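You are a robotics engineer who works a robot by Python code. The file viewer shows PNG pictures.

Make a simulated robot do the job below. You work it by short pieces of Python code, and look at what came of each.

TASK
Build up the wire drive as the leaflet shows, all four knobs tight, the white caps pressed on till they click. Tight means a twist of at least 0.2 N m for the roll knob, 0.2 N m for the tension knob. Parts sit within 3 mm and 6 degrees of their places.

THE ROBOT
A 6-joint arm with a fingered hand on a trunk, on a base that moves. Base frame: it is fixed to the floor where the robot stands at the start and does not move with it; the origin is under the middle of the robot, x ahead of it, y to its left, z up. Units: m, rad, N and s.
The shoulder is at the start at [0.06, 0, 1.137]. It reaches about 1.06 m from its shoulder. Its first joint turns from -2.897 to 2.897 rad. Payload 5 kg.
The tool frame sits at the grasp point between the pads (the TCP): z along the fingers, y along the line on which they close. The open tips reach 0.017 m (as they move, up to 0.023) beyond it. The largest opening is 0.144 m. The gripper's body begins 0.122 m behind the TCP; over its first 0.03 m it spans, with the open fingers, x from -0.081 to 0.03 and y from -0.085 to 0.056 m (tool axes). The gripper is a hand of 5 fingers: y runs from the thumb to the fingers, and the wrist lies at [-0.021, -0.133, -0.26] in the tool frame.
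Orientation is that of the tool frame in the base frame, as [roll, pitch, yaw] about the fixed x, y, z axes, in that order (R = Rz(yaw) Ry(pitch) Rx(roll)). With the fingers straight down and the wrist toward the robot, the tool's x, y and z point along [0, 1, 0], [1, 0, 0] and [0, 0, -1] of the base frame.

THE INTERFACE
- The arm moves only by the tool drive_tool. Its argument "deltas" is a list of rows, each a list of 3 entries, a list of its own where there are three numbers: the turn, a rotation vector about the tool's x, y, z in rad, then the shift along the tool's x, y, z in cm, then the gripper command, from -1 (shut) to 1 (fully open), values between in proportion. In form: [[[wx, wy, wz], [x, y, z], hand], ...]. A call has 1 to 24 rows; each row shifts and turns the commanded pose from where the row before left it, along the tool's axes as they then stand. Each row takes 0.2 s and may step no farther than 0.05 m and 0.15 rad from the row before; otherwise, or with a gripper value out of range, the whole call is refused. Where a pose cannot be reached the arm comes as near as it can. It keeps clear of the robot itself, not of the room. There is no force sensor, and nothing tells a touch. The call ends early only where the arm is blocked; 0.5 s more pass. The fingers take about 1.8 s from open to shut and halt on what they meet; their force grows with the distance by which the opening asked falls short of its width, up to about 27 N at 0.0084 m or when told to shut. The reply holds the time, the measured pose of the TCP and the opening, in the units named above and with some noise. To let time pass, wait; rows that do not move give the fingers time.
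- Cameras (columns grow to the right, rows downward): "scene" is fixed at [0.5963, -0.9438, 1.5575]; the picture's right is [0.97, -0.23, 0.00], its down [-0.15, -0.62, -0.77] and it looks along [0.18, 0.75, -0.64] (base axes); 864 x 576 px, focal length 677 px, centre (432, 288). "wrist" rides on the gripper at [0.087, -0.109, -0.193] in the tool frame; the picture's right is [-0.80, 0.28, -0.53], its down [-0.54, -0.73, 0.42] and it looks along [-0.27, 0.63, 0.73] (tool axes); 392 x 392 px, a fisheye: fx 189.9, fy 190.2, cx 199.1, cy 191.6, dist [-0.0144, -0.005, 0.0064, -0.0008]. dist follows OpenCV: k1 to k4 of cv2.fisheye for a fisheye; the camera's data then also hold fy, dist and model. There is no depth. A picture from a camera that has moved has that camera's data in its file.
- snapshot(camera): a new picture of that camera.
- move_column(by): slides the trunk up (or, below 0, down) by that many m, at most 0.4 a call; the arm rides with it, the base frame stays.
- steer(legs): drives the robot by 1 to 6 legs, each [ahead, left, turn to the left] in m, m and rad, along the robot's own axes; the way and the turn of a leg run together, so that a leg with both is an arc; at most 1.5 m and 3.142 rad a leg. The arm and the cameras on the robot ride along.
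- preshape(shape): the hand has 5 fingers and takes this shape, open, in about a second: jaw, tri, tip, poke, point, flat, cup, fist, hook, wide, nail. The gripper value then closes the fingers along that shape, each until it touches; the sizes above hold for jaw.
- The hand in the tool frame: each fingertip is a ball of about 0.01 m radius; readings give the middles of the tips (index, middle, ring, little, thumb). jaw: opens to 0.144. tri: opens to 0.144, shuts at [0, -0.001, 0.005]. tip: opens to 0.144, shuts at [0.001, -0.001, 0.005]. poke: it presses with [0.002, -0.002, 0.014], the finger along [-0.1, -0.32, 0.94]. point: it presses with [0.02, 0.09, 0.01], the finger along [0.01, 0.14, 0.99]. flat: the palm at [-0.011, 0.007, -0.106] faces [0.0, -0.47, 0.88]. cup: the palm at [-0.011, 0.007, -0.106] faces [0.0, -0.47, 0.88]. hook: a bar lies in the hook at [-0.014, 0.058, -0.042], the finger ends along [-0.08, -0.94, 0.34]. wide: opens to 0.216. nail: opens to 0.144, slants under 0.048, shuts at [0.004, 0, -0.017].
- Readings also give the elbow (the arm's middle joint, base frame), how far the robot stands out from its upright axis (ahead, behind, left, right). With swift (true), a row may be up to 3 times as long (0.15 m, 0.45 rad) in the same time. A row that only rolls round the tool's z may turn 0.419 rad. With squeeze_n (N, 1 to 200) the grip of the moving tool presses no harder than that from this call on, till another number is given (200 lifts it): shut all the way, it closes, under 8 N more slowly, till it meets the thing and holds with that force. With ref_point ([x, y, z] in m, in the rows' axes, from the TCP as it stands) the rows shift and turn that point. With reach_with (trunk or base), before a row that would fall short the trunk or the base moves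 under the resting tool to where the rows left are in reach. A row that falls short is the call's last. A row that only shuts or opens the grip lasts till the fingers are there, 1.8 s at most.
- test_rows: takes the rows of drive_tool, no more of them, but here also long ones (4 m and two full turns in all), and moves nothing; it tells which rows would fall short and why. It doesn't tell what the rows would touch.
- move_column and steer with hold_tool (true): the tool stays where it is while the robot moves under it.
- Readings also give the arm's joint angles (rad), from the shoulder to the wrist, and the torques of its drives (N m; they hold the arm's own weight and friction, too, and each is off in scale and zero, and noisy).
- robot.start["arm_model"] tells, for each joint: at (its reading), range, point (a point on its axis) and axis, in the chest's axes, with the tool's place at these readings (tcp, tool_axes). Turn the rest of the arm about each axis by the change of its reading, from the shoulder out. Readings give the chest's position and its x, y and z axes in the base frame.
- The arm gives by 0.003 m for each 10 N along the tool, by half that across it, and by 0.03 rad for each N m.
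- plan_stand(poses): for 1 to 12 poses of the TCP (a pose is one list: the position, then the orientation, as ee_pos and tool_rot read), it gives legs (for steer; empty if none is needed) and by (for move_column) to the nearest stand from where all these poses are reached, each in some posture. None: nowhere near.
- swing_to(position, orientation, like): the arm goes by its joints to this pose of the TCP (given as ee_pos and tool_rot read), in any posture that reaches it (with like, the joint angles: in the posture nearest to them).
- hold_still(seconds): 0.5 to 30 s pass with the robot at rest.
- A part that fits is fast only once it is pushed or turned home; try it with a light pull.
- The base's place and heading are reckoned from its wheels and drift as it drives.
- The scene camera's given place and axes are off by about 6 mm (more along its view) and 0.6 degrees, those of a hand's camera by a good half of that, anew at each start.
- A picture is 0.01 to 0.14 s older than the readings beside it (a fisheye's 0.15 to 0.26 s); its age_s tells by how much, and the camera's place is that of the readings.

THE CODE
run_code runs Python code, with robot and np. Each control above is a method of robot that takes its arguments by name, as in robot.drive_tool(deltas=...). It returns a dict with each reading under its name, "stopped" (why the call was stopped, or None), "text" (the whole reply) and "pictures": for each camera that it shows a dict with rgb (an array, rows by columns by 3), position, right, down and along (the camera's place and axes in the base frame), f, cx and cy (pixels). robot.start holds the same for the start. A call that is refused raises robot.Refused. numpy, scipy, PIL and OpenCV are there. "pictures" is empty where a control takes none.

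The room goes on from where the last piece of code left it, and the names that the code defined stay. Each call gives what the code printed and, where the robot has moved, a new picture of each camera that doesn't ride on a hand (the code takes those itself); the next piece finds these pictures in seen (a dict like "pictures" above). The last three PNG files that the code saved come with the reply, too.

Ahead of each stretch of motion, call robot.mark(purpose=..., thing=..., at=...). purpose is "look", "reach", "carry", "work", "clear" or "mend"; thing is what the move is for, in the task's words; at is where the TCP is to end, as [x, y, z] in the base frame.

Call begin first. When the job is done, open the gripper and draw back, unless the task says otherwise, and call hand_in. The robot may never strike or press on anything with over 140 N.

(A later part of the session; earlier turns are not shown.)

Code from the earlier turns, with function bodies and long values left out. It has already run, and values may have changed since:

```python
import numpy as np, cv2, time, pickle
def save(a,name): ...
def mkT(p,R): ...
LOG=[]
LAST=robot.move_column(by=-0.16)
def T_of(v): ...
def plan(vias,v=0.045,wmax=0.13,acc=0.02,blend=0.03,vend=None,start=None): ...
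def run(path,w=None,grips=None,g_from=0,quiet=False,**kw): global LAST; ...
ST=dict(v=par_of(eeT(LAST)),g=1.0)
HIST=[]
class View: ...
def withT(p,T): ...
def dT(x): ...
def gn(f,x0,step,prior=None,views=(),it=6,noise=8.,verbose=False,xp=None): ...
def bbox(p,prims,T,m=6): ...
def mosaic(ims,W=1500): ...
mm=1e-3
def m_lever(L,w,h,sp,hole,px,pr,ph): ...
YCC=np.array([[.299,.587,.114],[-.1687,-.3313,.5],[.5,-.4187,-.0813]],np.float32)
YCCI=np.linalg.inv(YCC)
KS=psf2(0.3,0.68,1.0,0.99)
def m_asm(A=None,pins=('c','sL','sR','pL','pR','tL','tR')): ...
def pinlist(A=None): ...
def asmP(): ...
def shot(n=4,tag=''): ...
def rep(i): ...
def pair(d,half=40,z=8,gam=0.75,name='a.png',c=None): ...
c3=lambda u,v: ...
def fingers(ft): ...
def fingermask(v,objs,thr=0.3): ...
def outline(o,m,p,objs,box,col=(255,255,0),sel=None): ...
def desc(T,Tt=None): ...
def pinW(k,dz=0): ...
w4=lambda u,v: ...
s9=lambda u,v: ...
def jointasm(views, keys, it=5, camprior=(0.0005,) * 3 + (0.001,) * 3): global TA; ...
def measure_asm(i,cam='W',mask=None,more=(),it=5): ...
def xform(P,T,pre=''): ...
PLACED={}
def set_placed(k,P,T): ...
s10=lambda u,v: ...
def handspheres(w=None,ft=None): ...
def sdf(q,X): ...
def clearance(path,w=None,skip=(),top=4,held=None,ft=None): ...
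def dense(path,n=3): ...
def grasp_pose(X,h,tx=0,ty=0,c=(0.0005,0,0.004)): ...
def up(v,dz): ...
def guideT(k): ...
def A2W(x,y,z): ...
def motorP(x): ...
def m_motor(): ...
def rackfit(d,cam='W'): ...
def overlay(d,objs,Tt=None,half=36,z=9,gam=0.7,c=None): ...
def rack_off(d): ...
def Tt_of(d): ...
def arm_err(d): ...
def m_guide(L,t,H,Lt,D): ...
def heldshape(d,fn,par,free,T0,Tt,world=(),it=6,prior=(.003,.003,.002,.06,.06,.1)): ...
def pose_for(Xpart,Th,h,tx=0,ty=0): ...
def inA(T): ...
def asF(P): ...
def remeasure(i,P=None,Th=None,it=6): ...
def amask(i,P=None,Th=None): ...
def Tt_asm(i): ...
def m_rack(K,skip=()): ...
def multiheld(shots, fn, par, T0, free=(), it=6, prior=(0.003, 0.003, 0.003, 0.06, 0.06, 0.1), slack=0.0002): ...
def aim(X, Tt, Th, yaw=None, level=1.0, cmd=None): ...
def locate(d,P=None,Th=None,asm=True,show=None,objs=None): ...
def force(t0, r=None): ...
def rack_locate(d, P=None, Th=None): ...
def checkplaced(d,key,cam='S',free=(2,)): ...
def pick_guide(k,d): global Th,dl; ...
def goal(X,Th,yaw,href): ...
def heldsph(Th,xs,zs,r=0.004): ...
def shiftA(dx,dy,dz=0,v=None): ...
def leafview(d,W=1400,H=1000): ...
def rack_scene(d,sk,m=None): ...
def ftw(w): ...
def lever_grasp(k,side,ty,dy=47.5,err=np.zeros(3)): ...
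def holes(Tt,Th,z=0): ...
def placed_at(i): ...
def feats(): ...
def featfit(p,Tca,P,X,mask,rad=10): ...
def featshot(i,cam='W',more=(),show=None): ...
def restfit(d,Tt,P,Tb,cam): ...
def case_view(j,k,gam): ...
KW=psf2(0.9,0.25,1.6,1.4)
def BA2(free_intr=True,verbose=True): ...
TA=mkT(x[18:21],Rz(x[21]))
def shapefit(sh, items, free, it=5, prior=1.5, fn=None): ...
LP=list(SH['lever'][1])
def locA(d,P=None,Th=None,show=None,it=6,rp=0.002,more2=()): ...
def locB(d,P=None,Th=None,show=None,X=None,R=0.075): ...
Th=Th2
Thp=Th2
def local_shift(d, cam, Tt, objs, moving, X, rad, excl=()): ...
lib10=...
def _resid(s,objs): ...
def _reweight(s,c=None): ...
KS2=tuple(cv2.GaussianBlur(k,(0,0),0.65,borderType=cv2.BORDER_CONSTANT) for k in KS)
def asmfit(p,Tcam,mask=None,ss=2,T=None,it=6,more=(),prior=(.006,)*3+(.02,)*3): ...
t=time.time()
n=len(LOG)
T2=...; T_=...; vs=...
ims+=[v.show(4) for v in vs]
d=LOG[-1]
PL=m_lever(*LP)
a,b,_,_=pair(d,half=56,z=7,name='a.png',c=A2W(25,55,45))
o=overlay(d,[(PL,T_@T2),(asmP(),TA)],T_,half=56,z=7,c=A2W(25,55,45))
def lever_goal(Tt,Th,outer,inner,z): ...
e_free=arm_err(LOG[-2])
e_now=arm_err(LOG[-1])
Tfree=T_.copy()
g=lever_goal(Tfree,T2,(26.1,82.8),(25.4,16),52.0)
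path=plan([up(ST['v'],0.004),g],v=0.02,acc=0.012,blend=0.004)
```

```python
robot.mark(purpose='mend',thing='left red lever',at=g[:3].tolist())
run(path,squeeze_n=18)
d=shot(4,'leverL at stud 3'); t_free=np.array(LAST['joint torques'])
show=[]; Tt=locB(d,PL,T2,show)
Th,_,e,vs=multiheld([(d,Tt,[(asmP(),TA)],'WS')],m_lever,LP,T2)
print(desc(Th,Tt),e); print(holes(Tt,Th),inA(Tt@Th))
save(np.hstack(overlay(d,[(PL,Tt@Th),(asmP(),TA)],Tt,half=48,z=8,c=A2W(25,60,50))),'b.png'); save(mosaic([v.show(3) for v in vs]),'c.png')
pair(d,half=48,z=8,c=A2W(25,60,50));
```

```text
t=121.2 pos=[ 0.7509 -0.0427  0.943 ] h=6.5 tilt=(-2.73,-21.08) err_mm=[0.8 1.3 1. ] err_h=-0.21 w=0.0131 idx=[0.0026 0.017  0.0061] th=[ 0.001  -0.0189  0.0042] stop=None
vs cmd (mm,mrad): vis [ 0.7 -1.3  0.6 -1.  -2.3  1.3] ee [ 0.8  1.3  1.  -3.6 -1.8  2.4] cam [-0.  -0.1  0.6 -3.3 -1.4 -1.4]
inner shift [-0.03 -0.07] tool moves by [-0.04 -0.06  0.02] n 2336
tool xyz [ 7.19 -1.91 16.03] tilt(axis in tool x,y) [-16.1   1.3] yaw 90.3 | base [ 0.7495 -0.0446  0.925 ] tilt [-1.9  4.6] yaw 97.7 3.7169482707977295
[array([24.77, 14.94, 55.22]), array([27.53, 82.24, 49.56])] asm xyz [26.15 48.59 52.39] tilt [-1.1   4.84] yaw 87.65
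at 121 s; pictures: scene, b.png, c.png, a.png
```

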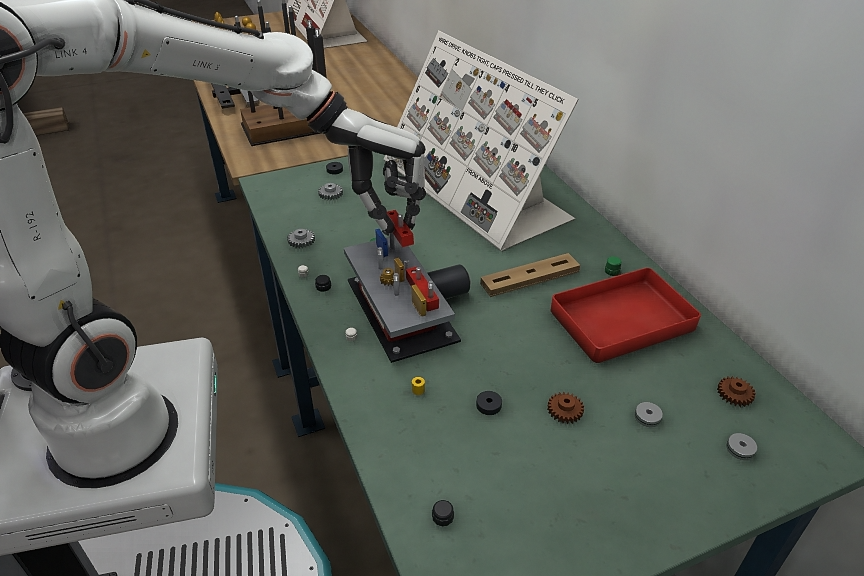

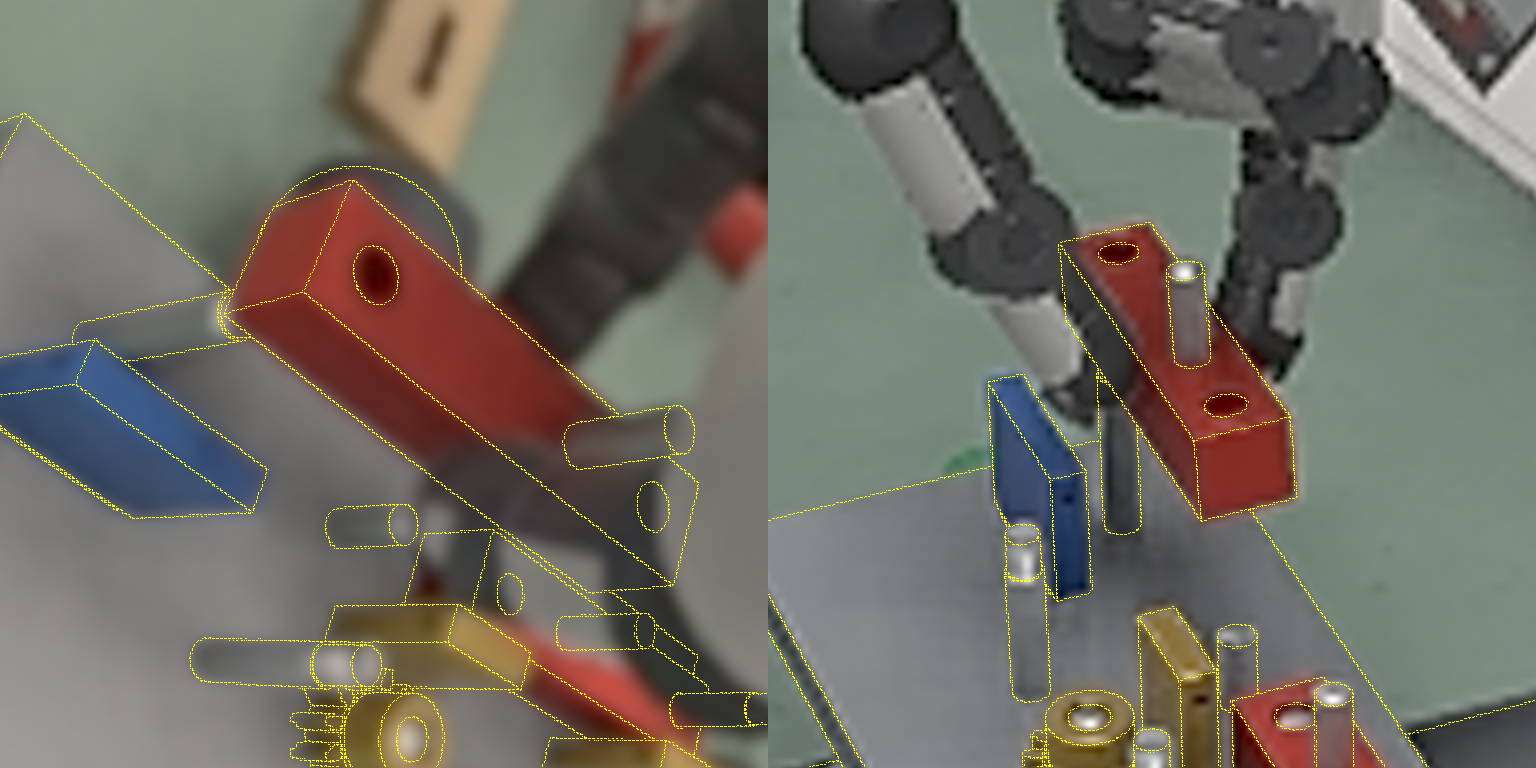

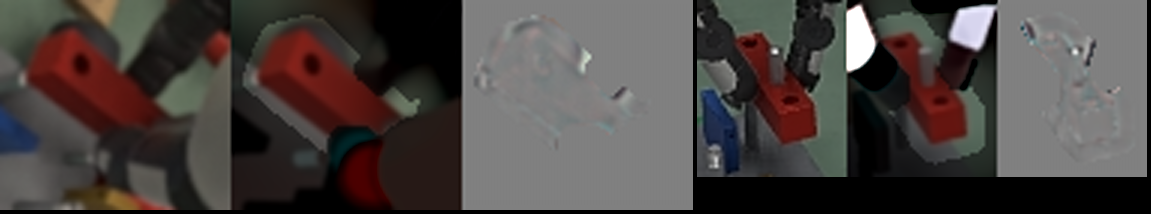

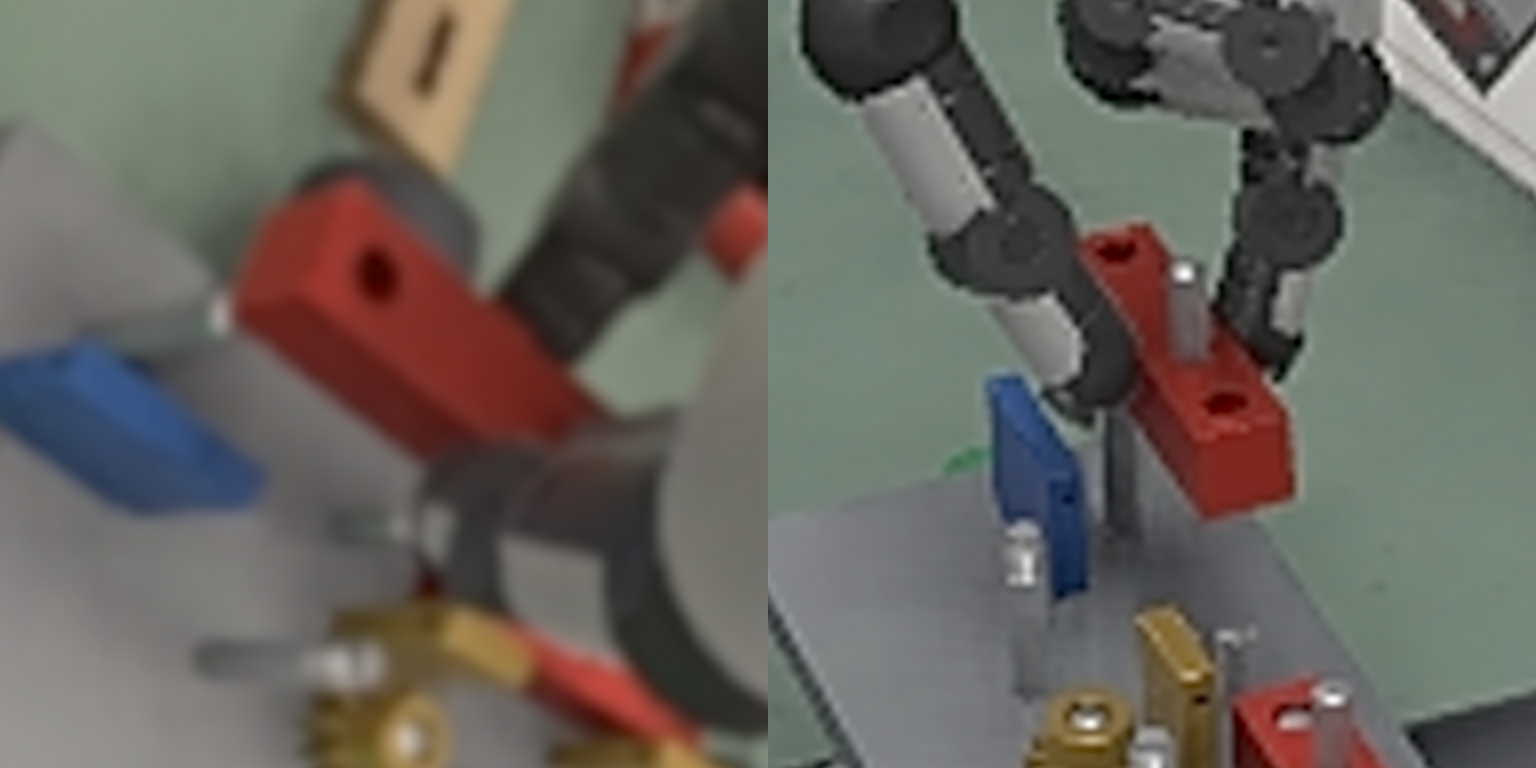

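```python
Th3=Th; Tt3=Tt
A=asmP(); print([q[1] for q in A])
def localcheck(d,Tt,Pm,Tm,Xm,pinnames,Xpins,rad=(14,9),radp=(9,7),ims=None):
    A=asmP(); pin=[q for q in A if q[1] in pinnames]; rest=[q for q in A if q[1] not in pinnames]; rows=[];b=[]
    for j,cam in enumerate('WS'):
        x1,s1,e1,v1=local_shift(d,cam,Tt,[(A,TA)],[(Pm,Tm)],Xm,rad[j])
        x2,s2,e2,v2=local_shift(d,cam,Tt,[(rest,TA),(Pm,Tm)],[(pin,TA)],Xpins[j],radp[j])
        print(cam,'part',np.round(x1,2),np.round(s1,2),'pin',np.round(x2,2),np.round(s2,2),'dir',np.round(e1,2)); rows.append(e1[:2]); b.append(x1[0]-x2[0])
        if ims is not None: ims+=[v1.show(5),v2.show(5)]
    return np.linalg.solve(np.array(rows),np.array(b))
ims=[]; Xh=(Tt@Th@np.array([LP[3]/2*mm,0,0.010,1]))[:3]
print(localcheck(d,Tt,PL,Tt@Th,Xh,('_tL','_ttL'),[A2W(25.2,83.4,33),A2W(25.2,83.4,10)],rad=(17,12),ims=ims)); save(mosaic(ims),'a.png')
print(force(HIST[-3]['rd']['joint torques']))
```

```text
['plate', 'foot', 'house', '_c', '_sL', '_tsL', '_sR', '_tsR', '_pL', '_pR', '_tL', '_ttL', '_tR', '_ttR', 'motor', 'pinbody', 'pinhub', '*pinbody', '*pinbody', '*pinbody', '*pinbody', '*pinbody', '*pinbody', '*pinbody', '*pinbody', '*pinbody', '*pinbody', '*pinbody', '*pinbody', '*pinbody', '*pinbody', '*pinbody', '*pinbody', '*pinbody', '*pinbody', '*pinbody', '*pinbody', '*pinbody', '*pinbody', '*pinbody', '*pinbody', 'smallg', 'wideg', 'blueg', 'levRlev', '_levRlpin']
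W part [-0.05  0.05] [0.05 0.04] pin [ 1.23 -1.39] [0.12 0.12] dir [-0.74 -0.67  0.  ]
S part [-0.14 -0.34] [0.06 0.05] pin [ 0.66 -5.21] [0.14 0.78] dir [ 0.94 -0.33 -0.  ]
[-0.1314  2.0428]
[ 0.8  2.2 -1.8]
at 121 s; pictures: a.png
```

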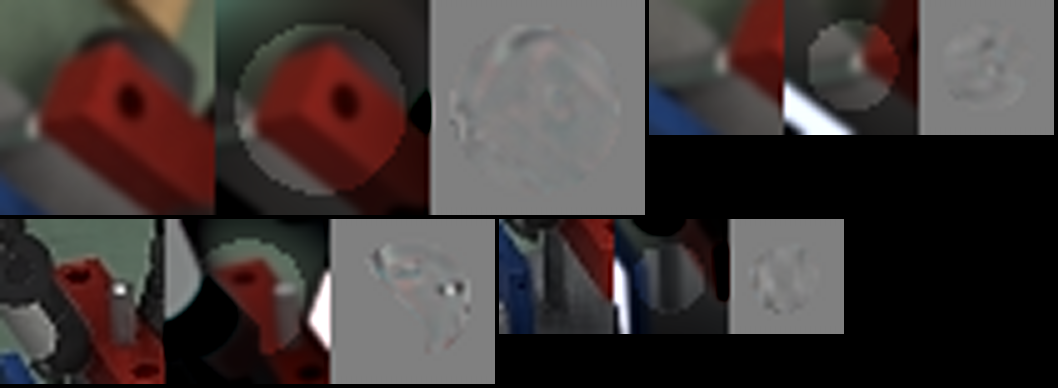

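```python
for i,x in enumerate(LOG): print(i,x['tag'],np.round(np.degrees(x['cmd'][3:]),0) if 'cmd' in x else '',np.round((np.linalg.inv(TA)@np.r_[x['cmd'][:3],1])[:3]*1000) if 'cmd' in x else '', 'asmfit' in x)
print(pinlist()); print(PLACED['levR'][1])
print([q for q in m_asm() if q[1] in('_tL','_ttL','_sL','_tsL','_pL')])
```

```text
0 start   False
1 tip open   False
2 after steer   False
3 after column [-0.  0.  0.] [-172. -618.  118.] False
4 over pinion [10.  0.  0.] [  27. -359.    7.] False
5 around pinion [10.  0.  0.] [  21. -362.  -46.] False
6 pinion gripped [10.  0.  0.] [  21. -363.  -54.] False
7 pinion over pin [10.  0.  0.] [-9.  7. 62.] False
8 pinion at pin [10.  0.  0.] [-11.  -2.  40.] True
9 pinion started [10.  0.  0.] [-11.  -1.  31.] True
10 pinion seated [10.  0.  0.] [-11.  -1.  19.] False
11 pinion released [10.  0.  0.] [-11.  -1.  19.] False
12 over blue [10. -2.  0.] [193. -12.   2.] False
13 around blue [10. -2.  0.] [192. -10. -25.] False
14 blue gripped [10. -2.  0.] [192. -10. -25.] False
15 blue lifted [10. -2.  0.] [192. -10.  15.] False
16 blue over slot [99. -2.  0.] [ 7. 78. 45.] False
17 blue at slot [100.  -0.   1.] [ 7. 83. 37.] False
18 blue started [100.  -0.   1.] [ 7. 83. 33.] False
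19 blue seated [100.  -0.   1.] [ 7. 83. 26.] False
20 blue released [100.  -0.   1.] [ 7. 83. 26.] False
21 over small [10.  0.  0.] [249. -10.   1.] False
22 small lifted [10.  0.  0.] [251.  -9.   9.] False
23 small over slot [100.   0.   0.] [ 8.  1. 49.] False
24 small at slot [100.  -0.   0.] [ 9.  1. 38.] False
25 small started [100.  -0.   0.] [ 9.  1. 32.] False
26 small seated [100.  -0.   0.] [ 8.  1. 26.] False
27 over wide [10.  0.  0.] [310.  -9.   0.] False
28 wide lifted [10.  0.  0.] [309.  -8.  10.] False
29 wide over slot [101.  -0.  -1.] [  6. -83.  41.] False
30 wide started [101.  -0.  -1.] [  6. -82.  33.] False
31 wide seated [101.  -0.  -1.] [  5. -82.  25.] False
32 over leverR [25.  0. 12.] [ 162. -437.  -22.] False
33 leverR gripped [25.  0. 12.] [ 163. -437.  -52.] False
34 leverR over stud [ 8.  0. 12.] [ 27. -48.  69.] False
35 leverR at stud [ 7.  0. 11.] [ 28. -49.  66.] False
36 leverR on stud [ 9. -0. 11.] [ 27. -50.  37.] False
37 leverR on pivot [11. -0. 11.] [ 27. -49.  28.] False
38 leverR seated [11. -0. 11.] [ 27. -49.  16.] False
39 over leverL [ 91.   0. -16.] [-77. 502. -23.] False
40 leverL gripped [ 91.   0. -16.] [-78. 504. -57.] False
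41 leverL over stud [  9.  -0. -16.] [29. 46. 62.] False
42 leverL at stud [  8.  -0. -16.] [25. 47. 63.] False
43 leverL on stud [  9.  -1. -16.] [25. 47. 34.] False
44 leverL levelled [ 9.  0. -9.] [43. 47. 12.] False
45 leverL on plate [ 9.  0. -9.] [43. 47. 15.] True
46 leverL slid [ 9.  0. -9.] [43. 38. 16.] True
47 leverL regripped [ 10.   0. -14.] [42. 43. 18.] True
48 leverL over stud 2 [  7.  -3. -14.] [27. 48. 68.] True
49 leverL at stud 2 [  9.  -1. -14.] [27. 50. 67.] True
50 leverL probe [  9.  -1. -14.] [27. 50. 61.] True
51 leverL at stud 3 [  7.  -3. -21.] [27. 49. 69.] True
{'c': (-0.012634395284337916, 0, 0.0174, 0), 'sL': (-0.012634395284337916, 0.03630641515143939, 0.039700000000000006, 1), 'sR': (-0.012634395284337916, -0.03630641515143939, 0.039700000000000006, 1), 'pL': (0.02522718106773316, 0.015998796774019948, 0.01693943583106987, 0), 'pR': (0.02522718106773316, -0.015998796774019948, 0.01693943583106987, 0), 'tL': (0.02522718106773316, 0.08342599510613138, 0.047700000000000006, 1), 'tR': (0.02522718106773316, -0.08342599510613138, 0.047700000000000006, 1)}
[[ 0.      1.      0.      0.0252]
 [-1.      0.     -0.     -0.0497]
 [-0.      0.      1.      0.0005]
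 [ 0.      0.      0.      1.    ]]
[('c', '_sL', -0.012634395284337916, 0.03630641515143939, 0, np.float64(0.03082181513920916), 0.003979071534618101), ('c', '_tsL', -0.012634395284337916, 0.03630641515143939, np.float64(0.03082181513920916), 0.039700000000000006, 0.003474562295415326), ('c', '_pL', 0.02522718106773316, 0.015998796774019948, 0, 0.01693943583106987, 0.003979071534618101), ('c', '_tL', 0.02522718106773316, 0.08342599510613138, 0, np.float64(0.03882181513920916), 0.003979071534618101), ('c', '_ttL', 0.02522718106773316, 0.08342599510613138, np.float64(0.03882181513920916), 0.047700000000000006, 0.003474562295415326)]
at 121 s; pictures: none, as the robot has not moved
```

```python
ims=[]
for i in (45,46,47,36,38,9):
    x=LOG[i]; Tq=Tt_of(x)
    o=overlay(x,[(asmP(),TA)],Tq,half=22,z=8,c=A2W(25.2,83.4,30)); a,b,_,_=pair(x,half=22,z=8,name=None,c=A2W(25.2,83.4,30))
    ims+=[a,o[0]] if i>=45 else [a,o[0]]
x=LOG[32]; o=overlay(x,[(asmP(),TA)],Tt_of(x),half=22,z=8,c=A2W(25.2,83.4,30)); a,b,_,_=pair(x,half=22,z=8,name=None,c=A2W(25.2,83.4,30)); ims+=[b,o[1]]
o=overlay(x,[(asmP(),TA)],Tt_of(x),half=22,z=8,c=A2W(25.2,-83.4,30)); a,b,_,_=pair(x,half=22,z=8,name=None,c=A2W(25.2,-83.4,30)); ims+=[b,o[1]]
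save(mosaic(ims,1450),'a.png')
```

```text
Traceback (most recent call last):
  File "code110", line 3, in <module>
    x=LOG[i]; Tq=Tt_of(x)
                 ~~~~~^^^
  File "code44", line 4, in Tt_of
    def Tt_of(d): return d['Tw']@np.linalg.inv(MOUNT())
                         ~^^^^^^
KeyError: 'Tw'
at 121 s; pictures: none, as the robot has not moved
```

```python
print([i for i,x in enumerate(LOG) if 'Tw' in x])
ims=[]
for i in (45,46,47,9,8):
    x=LOG[i]; Tq=Tt_of(x)
    o=overlay(x,[(asmP(),TA)],Tq,half=22,z=8,c=A2W(25.2,83.4,30)); a,b,_,_=pair(x,half=22,z=8,name=None,c=A2W(25.2,83.4,30))
    ims+=[a,o[0]]
x=LOG[32]; o=overlay(x,[(asmP(),TA)],T_of(x['cmd']),half=22,z=8,c=A2W(25.2,83.4,30)); a,b,_,_=pair(x,half=22,z=8,name=None,c=A2W(25.2,83.4,30)); ims+=[b,o[1]]
o=overlay(x,[(asmP(),TA)],T_of(x['cmd']),half=22,z=8,c=A2W(25.2,-83.4,30)); a,b,_,_=pair(x,half=22,z=8,name=None,c=A2W(25.2,-83.4,30)); ims+=[b,o[1]]
save(mosaic(ims,1450),'a.png')
```

```text
[1, 2, 3, 4, 5, 6, 7, 8, 9, 11, 12, 15, 16, 17, 18, 19, 21, 22, 23, 24, 25, 27, 28, 29, 30, 32, 33, 34, 35, 36, 37, 39, 40, 41, 42, 43, 44, 45, 46, 47, 48, 49, 50, 51]
at 121 s; pictures: a.png
```

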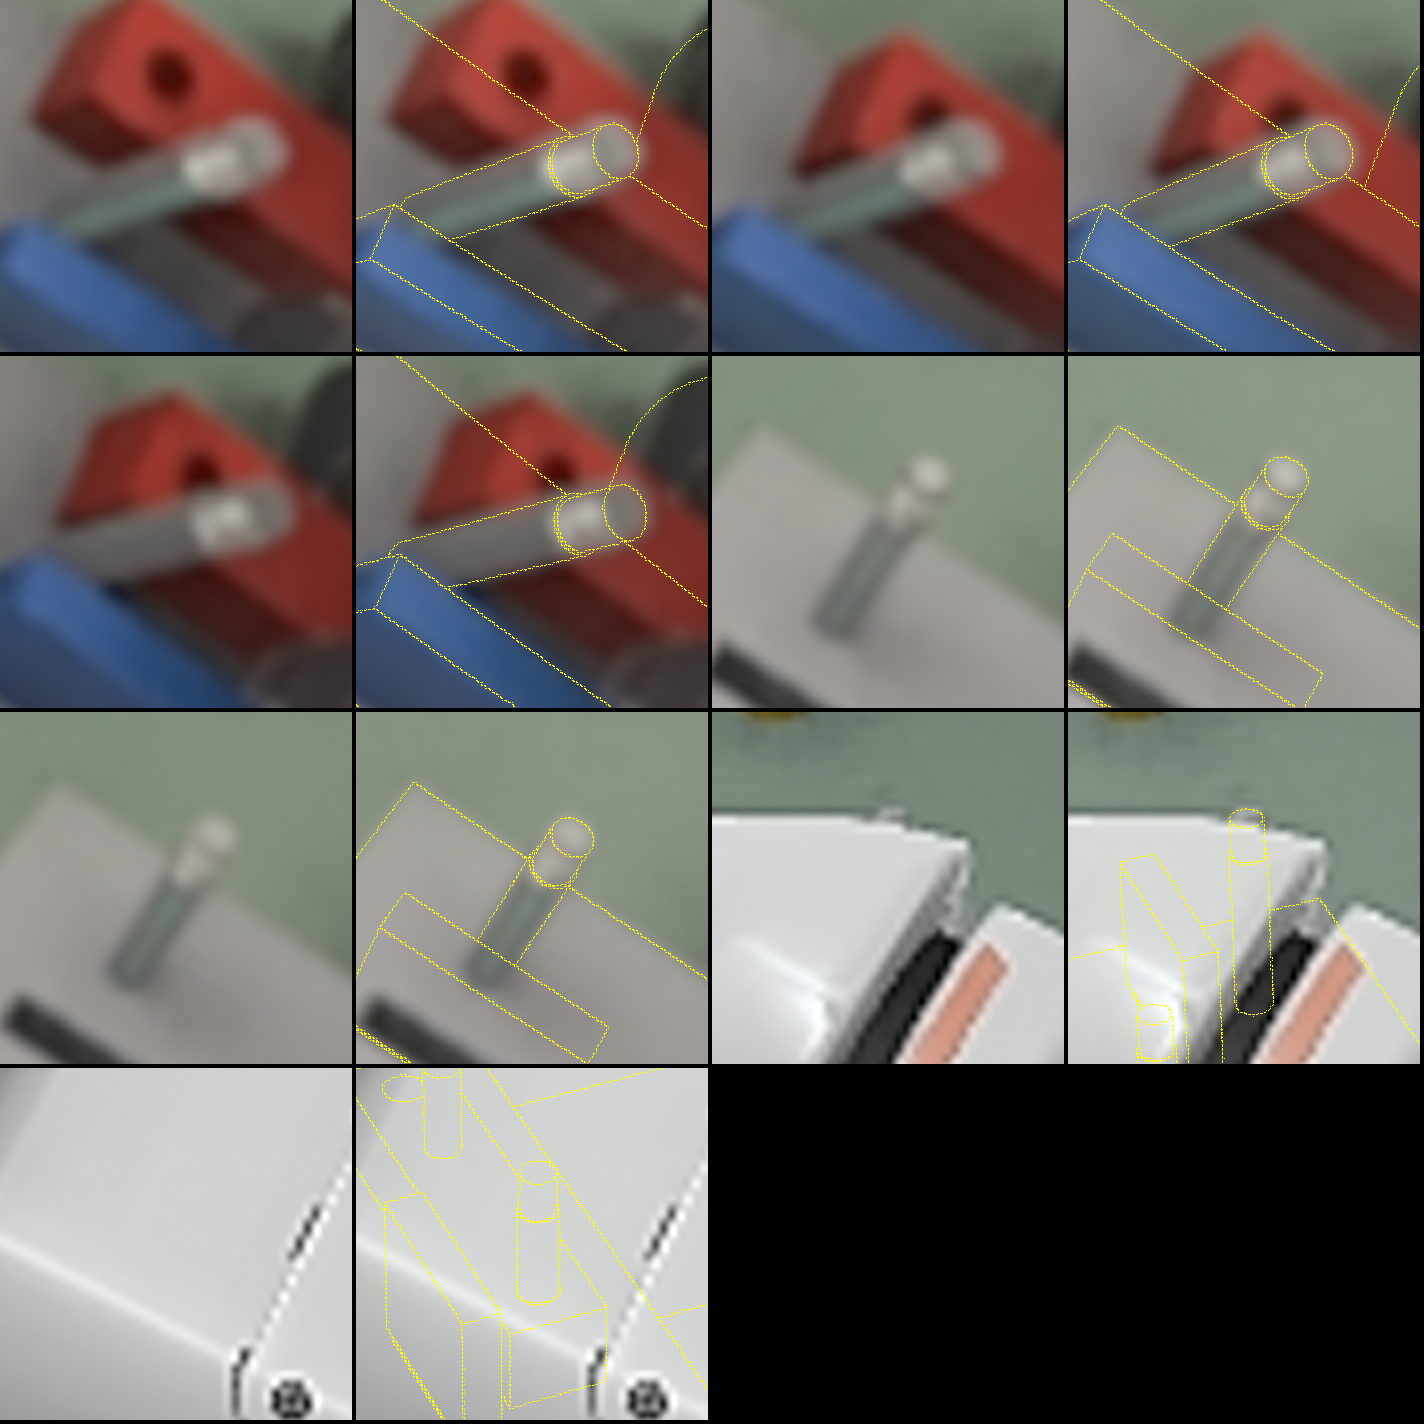

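```python
g=lever_goal(Tt3,Th3,(25.8,82.9),(25.4,16),51.2); print(np.round(g[:3],4),np.degrees(g[3:]))
robot.mark(purpose='mend',thing='left red lever',at=g[:3].tolist())
path=plan([g],v=0.02,acc=0.012); run(path,squeeze_n=18)
d=shot(4,'leverL at stud 4'); t_free=np.array(LAST['joint torques'])
show=[]; Tt=locB(d,PL,Th3,show)
Th,_,e,vs=multiheld([(d,Tt,[(asmP(),TA)],'WS')],m_lever,LP,Th3)
print(desc(Th,Tt),e); print(holes(Tt,Th),inA(Tt@Th))
save(np.hstack(overlay(d,[(PL,Tt@Th),(asmP(),TA)],Tt,half=48,z=8,c=A2W(25,60,50))),'b.png')
pair(d,half=48,z=8,c=A2W(25,60,50));
```

```text
[ 0.7501 -0.0449  0.9408] [  9.1117  -1.1836 -16.4477]
t=121.9 pos=[ 0.7501 -0.0441  0.9411] h=8.8 tilt=(-1.07,-16.39) err_mm=[0.  0.8 0.3] err_h=-0.33 w=0.0131 idx=[0.0026 0.017  0.0061] th=[ 0.001  -0.0189  0.0042] stop=None
vs cmd (mm,mrad): vis [ 0.5 -2.   0.5 -1.8  0.1 -0.2] ee [ 0.   0.8  0.3 -5.8  2.1  1.1] cam [-1.2  1.2  0.4 -4.6  2.2  1.7]
inner shift [ 0.07 -0.06] tool moves by [-0.08 -0.   -0.05] n 2218
tool xyz [ 6.91 -2.22 15.99] tilt(axis in tool x,y) [-15.9   1.2] yaw 90.0 | base [ 0.7483 -0.0451  0.9239] tilt [0.  0.3] yaw 99.4 3.6999802589416504
[array([24.41, 14.5 , 51.44]), array([25.22, 82.09, 51.05])] asm xyz [24.82 48.3  51.24] tilt [0.06 0.33] yaw 89.31
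at 122 s; pictures: scene, b.png, a.png
```

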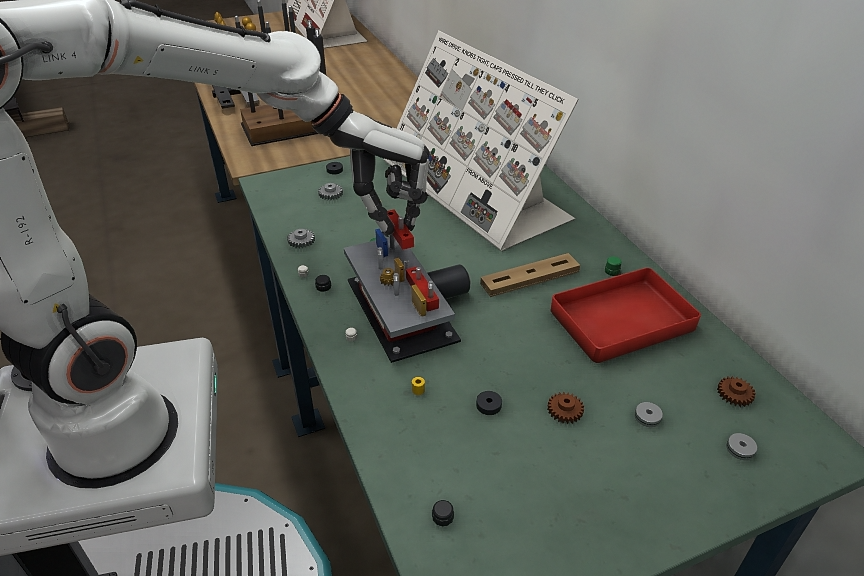

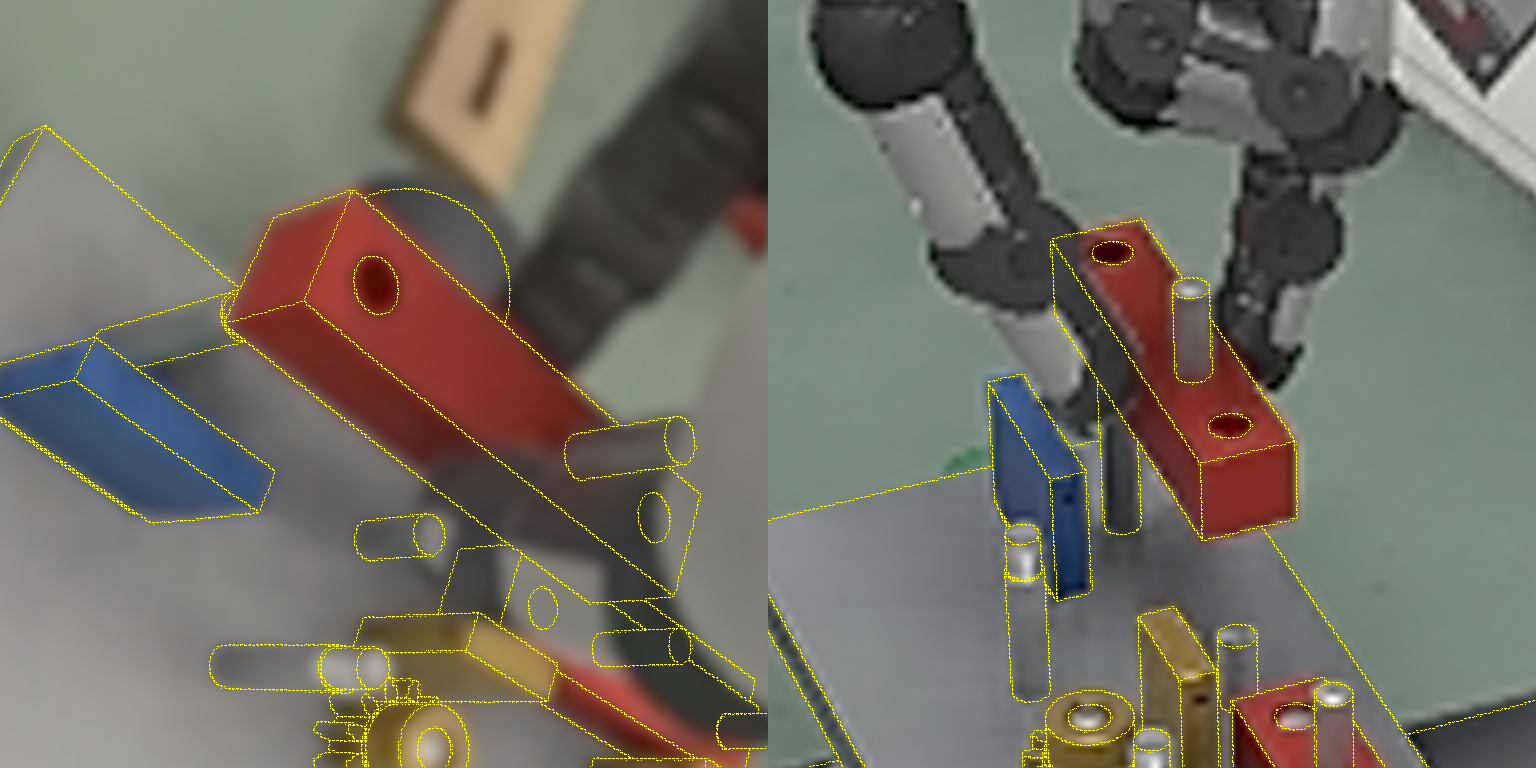

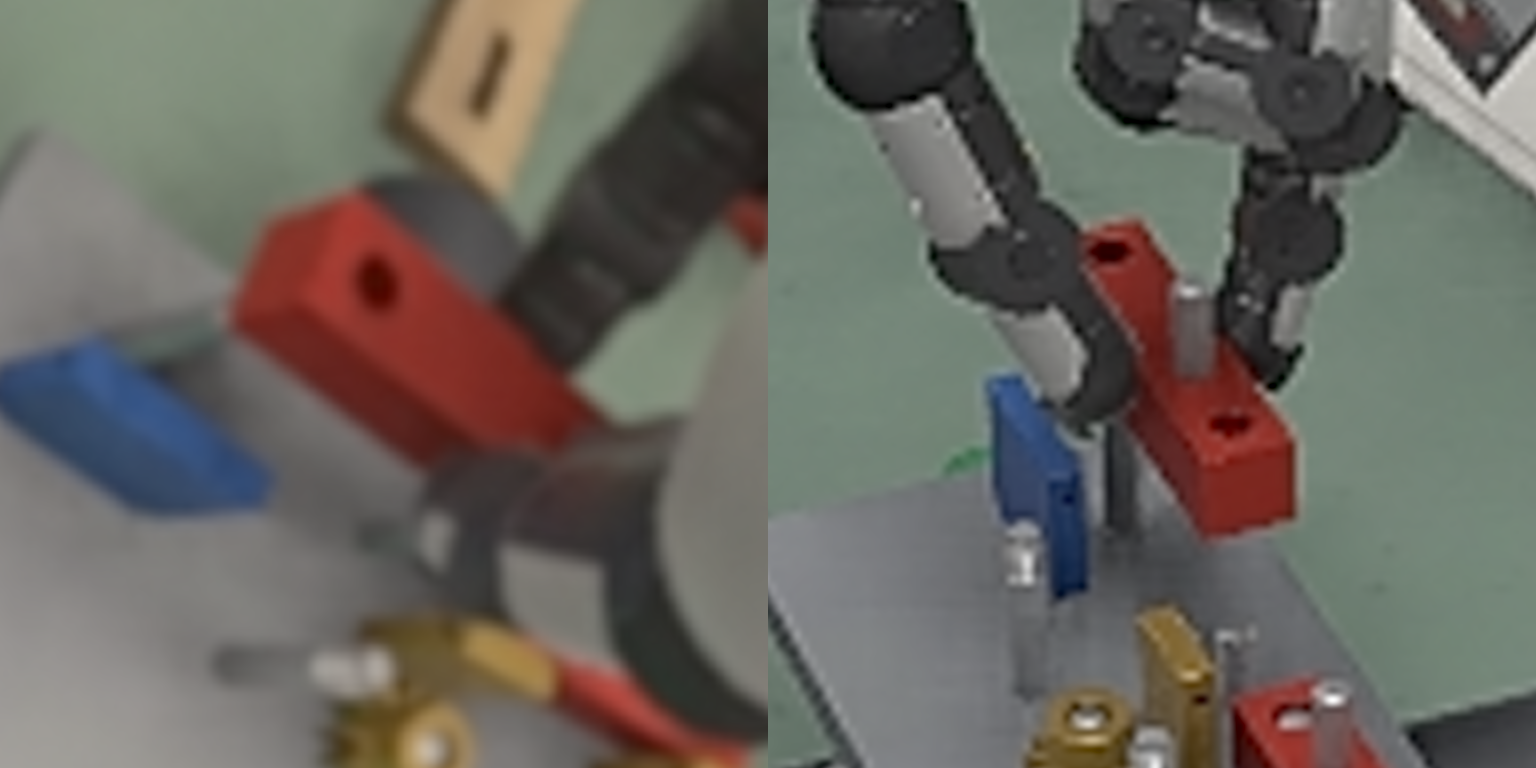

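```python
Th4,Tt4=Th,Tt
g=shiftA(0.6,0.6,-6.5)
robot.mark(purpose='mend',thing='left red lever',at=g[:3].tolist())
run([shiftA(0.6,0.6,-1.2),shiftA(0.6,0.6,-3),shiftA(0.6,0.6,-4.8),g],squeeze_n=18)
print(force(t_free))
d=shot(4,'leverL probe 2')
Tt=locB(d,PL,Th4)
Th,_,e,vs=multiheld([(d,Tt,[(asmP(),TA)],'WS')],m_lever,LP,Th4)
print(desc(Th,Tt),e); print(holes(Tt,Th),inA(Tt@Th))
save(np.hstack(overlay(d,[(PL,Tt@Th),(asmP(),TA)],Tt,half=48,z=8,c=A2W(25,60,50))),'b.png')
```

```text
t=123.2 pos=[ 0.7516 -0.0425  0.9348] h=8.8 tilt=(-1.12,-16.33) err_mm=[1.  1.7 0.5] err_h=-0.33 w=0.0131 idx=[0.0026 0.017  0.0061] th=[ 0.001  -0.0189  0.0042] stop=None
[-0.1  0.3  0.5]
vs cmd (mm,mrad): vis [ 0.4 -1.3 -0.3 -2.1 -0.4  1.2] ee [ 1.   1.7  0.5 -5.8  1.1  2.1] cam [-1.4  1.6  0.1 -4.3  0.1  0.5]
inner shift [ 0.07 -0.15] tool moves by [-0.14 -0.05 -0.07] n 2145
tool xyz [ 7.17 -2.8  14.96] tilt(axis in tool x,y) [-15.9   2.4] yaw 90.5 | base [ 0.748  -0.0433  0.9175] tilt [1.2 0.5] yaw 99.8 3.541652202606201
[array([24.73, 16.33, 45.02]), array([24.99, 83.93, 44.67])] asm xyz [24.86 50.13 44.84] tilt [1.28 0.29] yaw 89.77
at 123 s; pictures: scene, b.png
```

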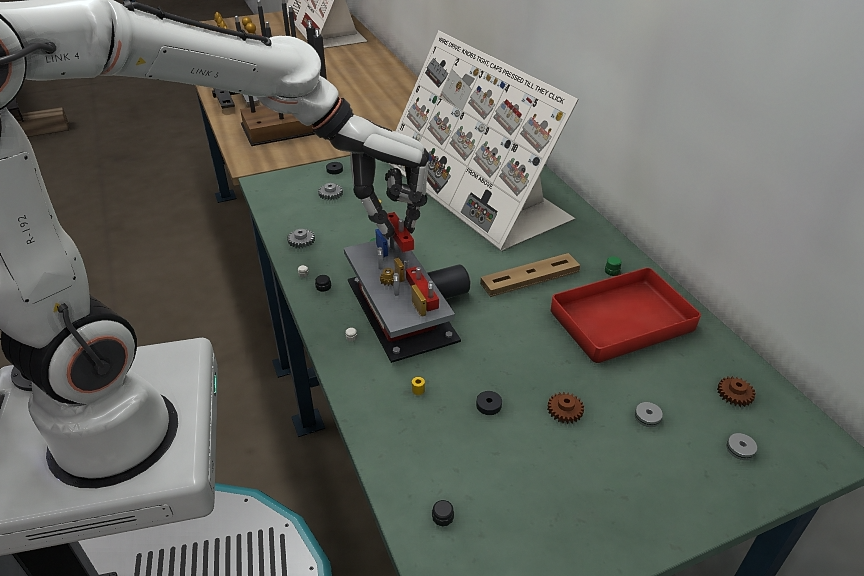

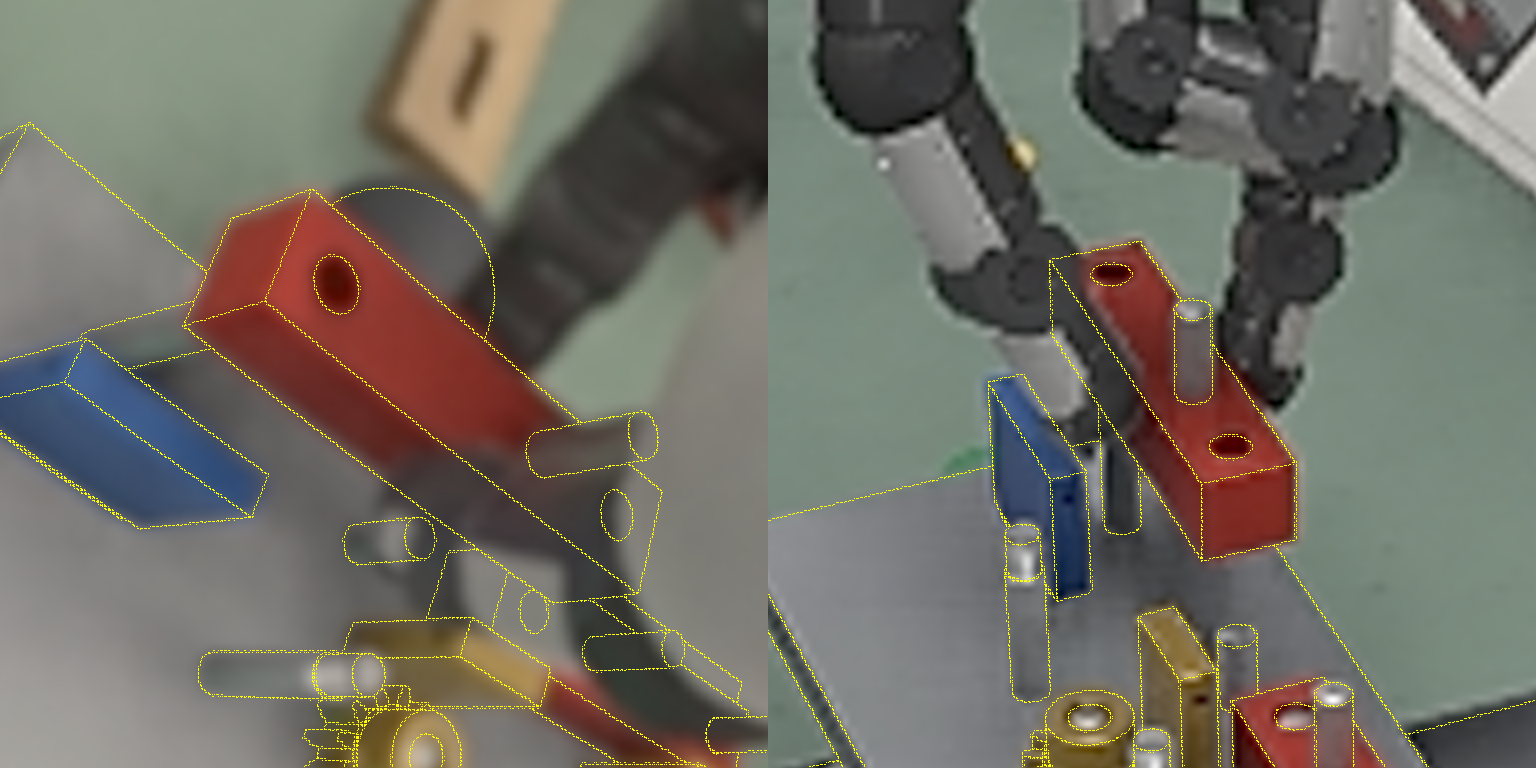

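```python
Th5,Tt5=Th,Tt
err=arm_err(d)
def real(v): o=np.array(v,float); o[:3]+=err; return o
ft=np.array(LAST['fingertips'])
for dz in (-15,-20,-25,-30,-35,-40,-44.3):
    print(dz,clearance([real(shiftA(0.2,-0.2,dz))],ft=ft,top=3))
for ty in (-16.4,-14,-12):
  for dy in (0,):
    v=shiftA(0.2,-0.2,-36); v[5]=np.radians(ty); print(ty,clearance([real(v)],ft=ft,top=3),clearance([real(v)],ft=ftw(0.026),top=3))
print((np.linalg.inv(TA)@Tt@np.r_[ft[4],1])[:3]*1000,(np.linalg.inv(TA)@Tt@np.r_[ft[0],1])[:3]*1000)
print(fingers(ft))
```

```text
-15 [('blueg', 9.0, 'F_t0', 0), ('_tsL', 11.6, 'F_tn', 0), ('_sL', 14.6, 'F_tn', 0)]
-20 [('blueg', 6.6, 'F_t0', 0), ('_tsL', 9.1, 'F_t1', 0), ('_sL', 12.4, 'F_tn', 0)]
-25 [('blueg', 5.1, 'F_t0', 0), ('_tsL', 7.4, 'F_t1', 0), ('_sL', 10.7, 'F_t1', 0)]
-30 [('blueg', 2.7, 'F_t1', 0), ('_tsL', 6.2, 'F_t1', 0), ('_sL', 8.2, 'F_t1', 0)]
-35 [('blueg', 1.0, 'F_t1', 0), ('_tsL', 5.5, 'F_t1', 0), ('_sL', 6.7, 'F_t1', 0)]
-40 [('blueg', 0.1, 'F_t1', 0), ('_tsL', 4.6, 'F_t2', 0), ('_sL', 5.5, 'F_t1', 0)]
-44.3 [('blueg', 0.1, 'F_t1', 0), ('plate', 1.6, 'F_tn', 0), ('_tsL', 4.6, 'F_t2', 0)]
-16.4 [('blueg', 0.9, 'F_t1', 0), ('_tsL', 5.3, 'F_t1', 0), ('_sL', 6.4, 'F_t1', 0)] [('blueg', 2.5, 'F_t1', 0), ('_tsL', 3.0, 'F_t1', 0), ('_sL', 3.2, 'F_t1', 0)]
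-14 [('blueg', 1.2, 'F_t1', 0), ('_tsL', 4.8, 'F_t2', 0), ('_sL', 6.1, 'F_t1', 0)] [('_tsL', 2.4, 'F_t1', 0), ('blueg', 2.8, 'F_t1', 0), ('_sL', 3.0, 'F_t1', 0)]
-12 [('blueg', 1.5, 'F_t1', 0), ('_tsL', 4.2, 'F_t2', 0), ('_sL', 5.9, 'F_t1', 0)] [('_tsL', 1.9, 'F_t1', 0), ('_sL', 2.8, 'F_t1', 0), ('blueg', 3.1, 'F_t1', 0)]
[ 8.4867 47.4474 56.5761] [44.4351 47.992  55.0271]
[('k', 'F_t0', array([ 0.001 , -0.0169,  0.0032]), array([ 0.001 , -0.0237, -0.0067]), 0.0093), ('k', 'F_t1', array([ 0.001 , -0.0248, -0.0083]), array([ 0.001 , -0.0339, -0.0215]), 0.0105), ('k', 'F_t2', array([ 0.001 , -0.0339, -0.0215]), array([ 0.002 , -0.0393, -0.051 ]), 0.0112), ('k', 'F_t3', array([ 0.002 , -0.0393, -0.056 ]), array([ 0.003, -0.04 , -0.1  ]), 0.0155), ('k', 'F_tn', array([ 0.001 , -0.0199,  0.0127]), array([ 0.001 , -0.0307, -0.0017]), 0.0025), ('k', 'F_in', array([0.0031, 0.0205, 0.0116]), array([0.0031, 0.0284, 0.0002]), 0.002), ('k', 'F_i0', array([0.0031, 0.0165, 0.0046]), array([ 0.0041,  0.0284, -0.0139]), 0.008), ('k', 'F_i1', array([ 0.0041,  0.0284, -0.0139]), array([ 0.0061,  0.0435, -0.0375]), 0.0095), ('k', 'F_i2', array([ 0.0061,  0.0435, -0.0375]), array([ 0.012,  0.055, -0.1  ]), 0.0105), ('k', 'F_c', (-0.014, 0.05, -0.043), (-0.014, 0.008, -0.046), 0.0105), ('k', 'F_c', (-0.014, 0.008, -0.046), array([-0.0128, -0.0029, -0.0837]), 0.0095), ('k', 'F_c', (-0.037, 0.04, -0.047), (-0.037, 0.004, -0.055), 0.0105), ('k', 'F_c', (-0.037, 0.004, -0.055), array([-0.0364, -0.0059, -0.0922]), 0.0095), ('k', 'F_c', (-0.058, 0.028, -0.06), (-0.056, 0.004, -0.063), 0.0105), ('k', 'F_c', (-0.056, 0.004, -0.063), array([-0.0522, -0.008 , -0.0996]), 0.0095), ('k', 'F_c', (-0.058, 0.028, -0.06), (-0.057, 0.03, -0.11), 0.011), ('k', 'F_c', (-0.037, 0.04, -0.047), (-0.035, 0.044, -0.11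), 0.011), ('k', 'F_c', (-0.014, 0.05, -0.043), (-0.013, 0.053, -0.11), 0.011)]
at 123 s; pictures: none, as the robot has not moved
```

```python
g=shiftA(0.3,-0.3,-25)
robot.mark(purpose='carry',thing='left red lever',at=g[:3].tolist())
run(plan([g],v=0.006,acc=0.003),squeeze_n=18)
print(force(t_free))
d=shot(4,'leverL over pivot')
Tt=locB(d,PL,Th5)
Th,_,e,vs=multiheld([(d,Tt,[(asmP(),TA)],'WS')],m_lever,LP,Th5)
print(desc(Th,Tt),e); print(holes(Tt,Th),inA(Tt@Th))
save(np.hstack(overlay(d,[(PL,Tt@Th),(asmP(),TA)],Tt,half=48,z=8,c=A2W(25,50,30))),'b.png')
```

```text
t=124.6 pos=[ 0.7521 -0.0427  0.9185] h=8.8 tilt=(-1.52,-16.44) err_mm=[1.2 1.7 9.2] err_h=-0.28 w=0.0134 idx=[0.0027 0.0149 0.0064] th=[-0.0006 -0.0193  0.0036] stop=None
[-0.8 -2.7 17.7]
vs cmd (mm,mrad): vis [ 0.9 -0.3  9.7 -1.6 -1.9  2.2] ee [ 1.2  1.7  9.2 -4.8 -5.9  0.1] cam [-0.3  2.7  9.8 -3.7 -5.8 -0.8]
inner shift [ 0.17 -0.07] tool moves by [-0.12  0.06 -0.13] n 1934
tool xyz [ 5.24 -2.11 11.99] tilt(axis in tool x,y) [-23.4   4.2] yaw 90.7 | base [ 0.7496 -0.0433  0.9058] tilt [ 4.2 -7.2] yaw 100.2 3.4981162548065186
[array([26.55, 16.32, 28.55]), array([26.34, 83.28, 37.79])] asm xyz [26.45 49.8  33.17] tilt [ 2.84 -7.81] yaw 90.18
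at 125 s; pictures: scene, b.png
```

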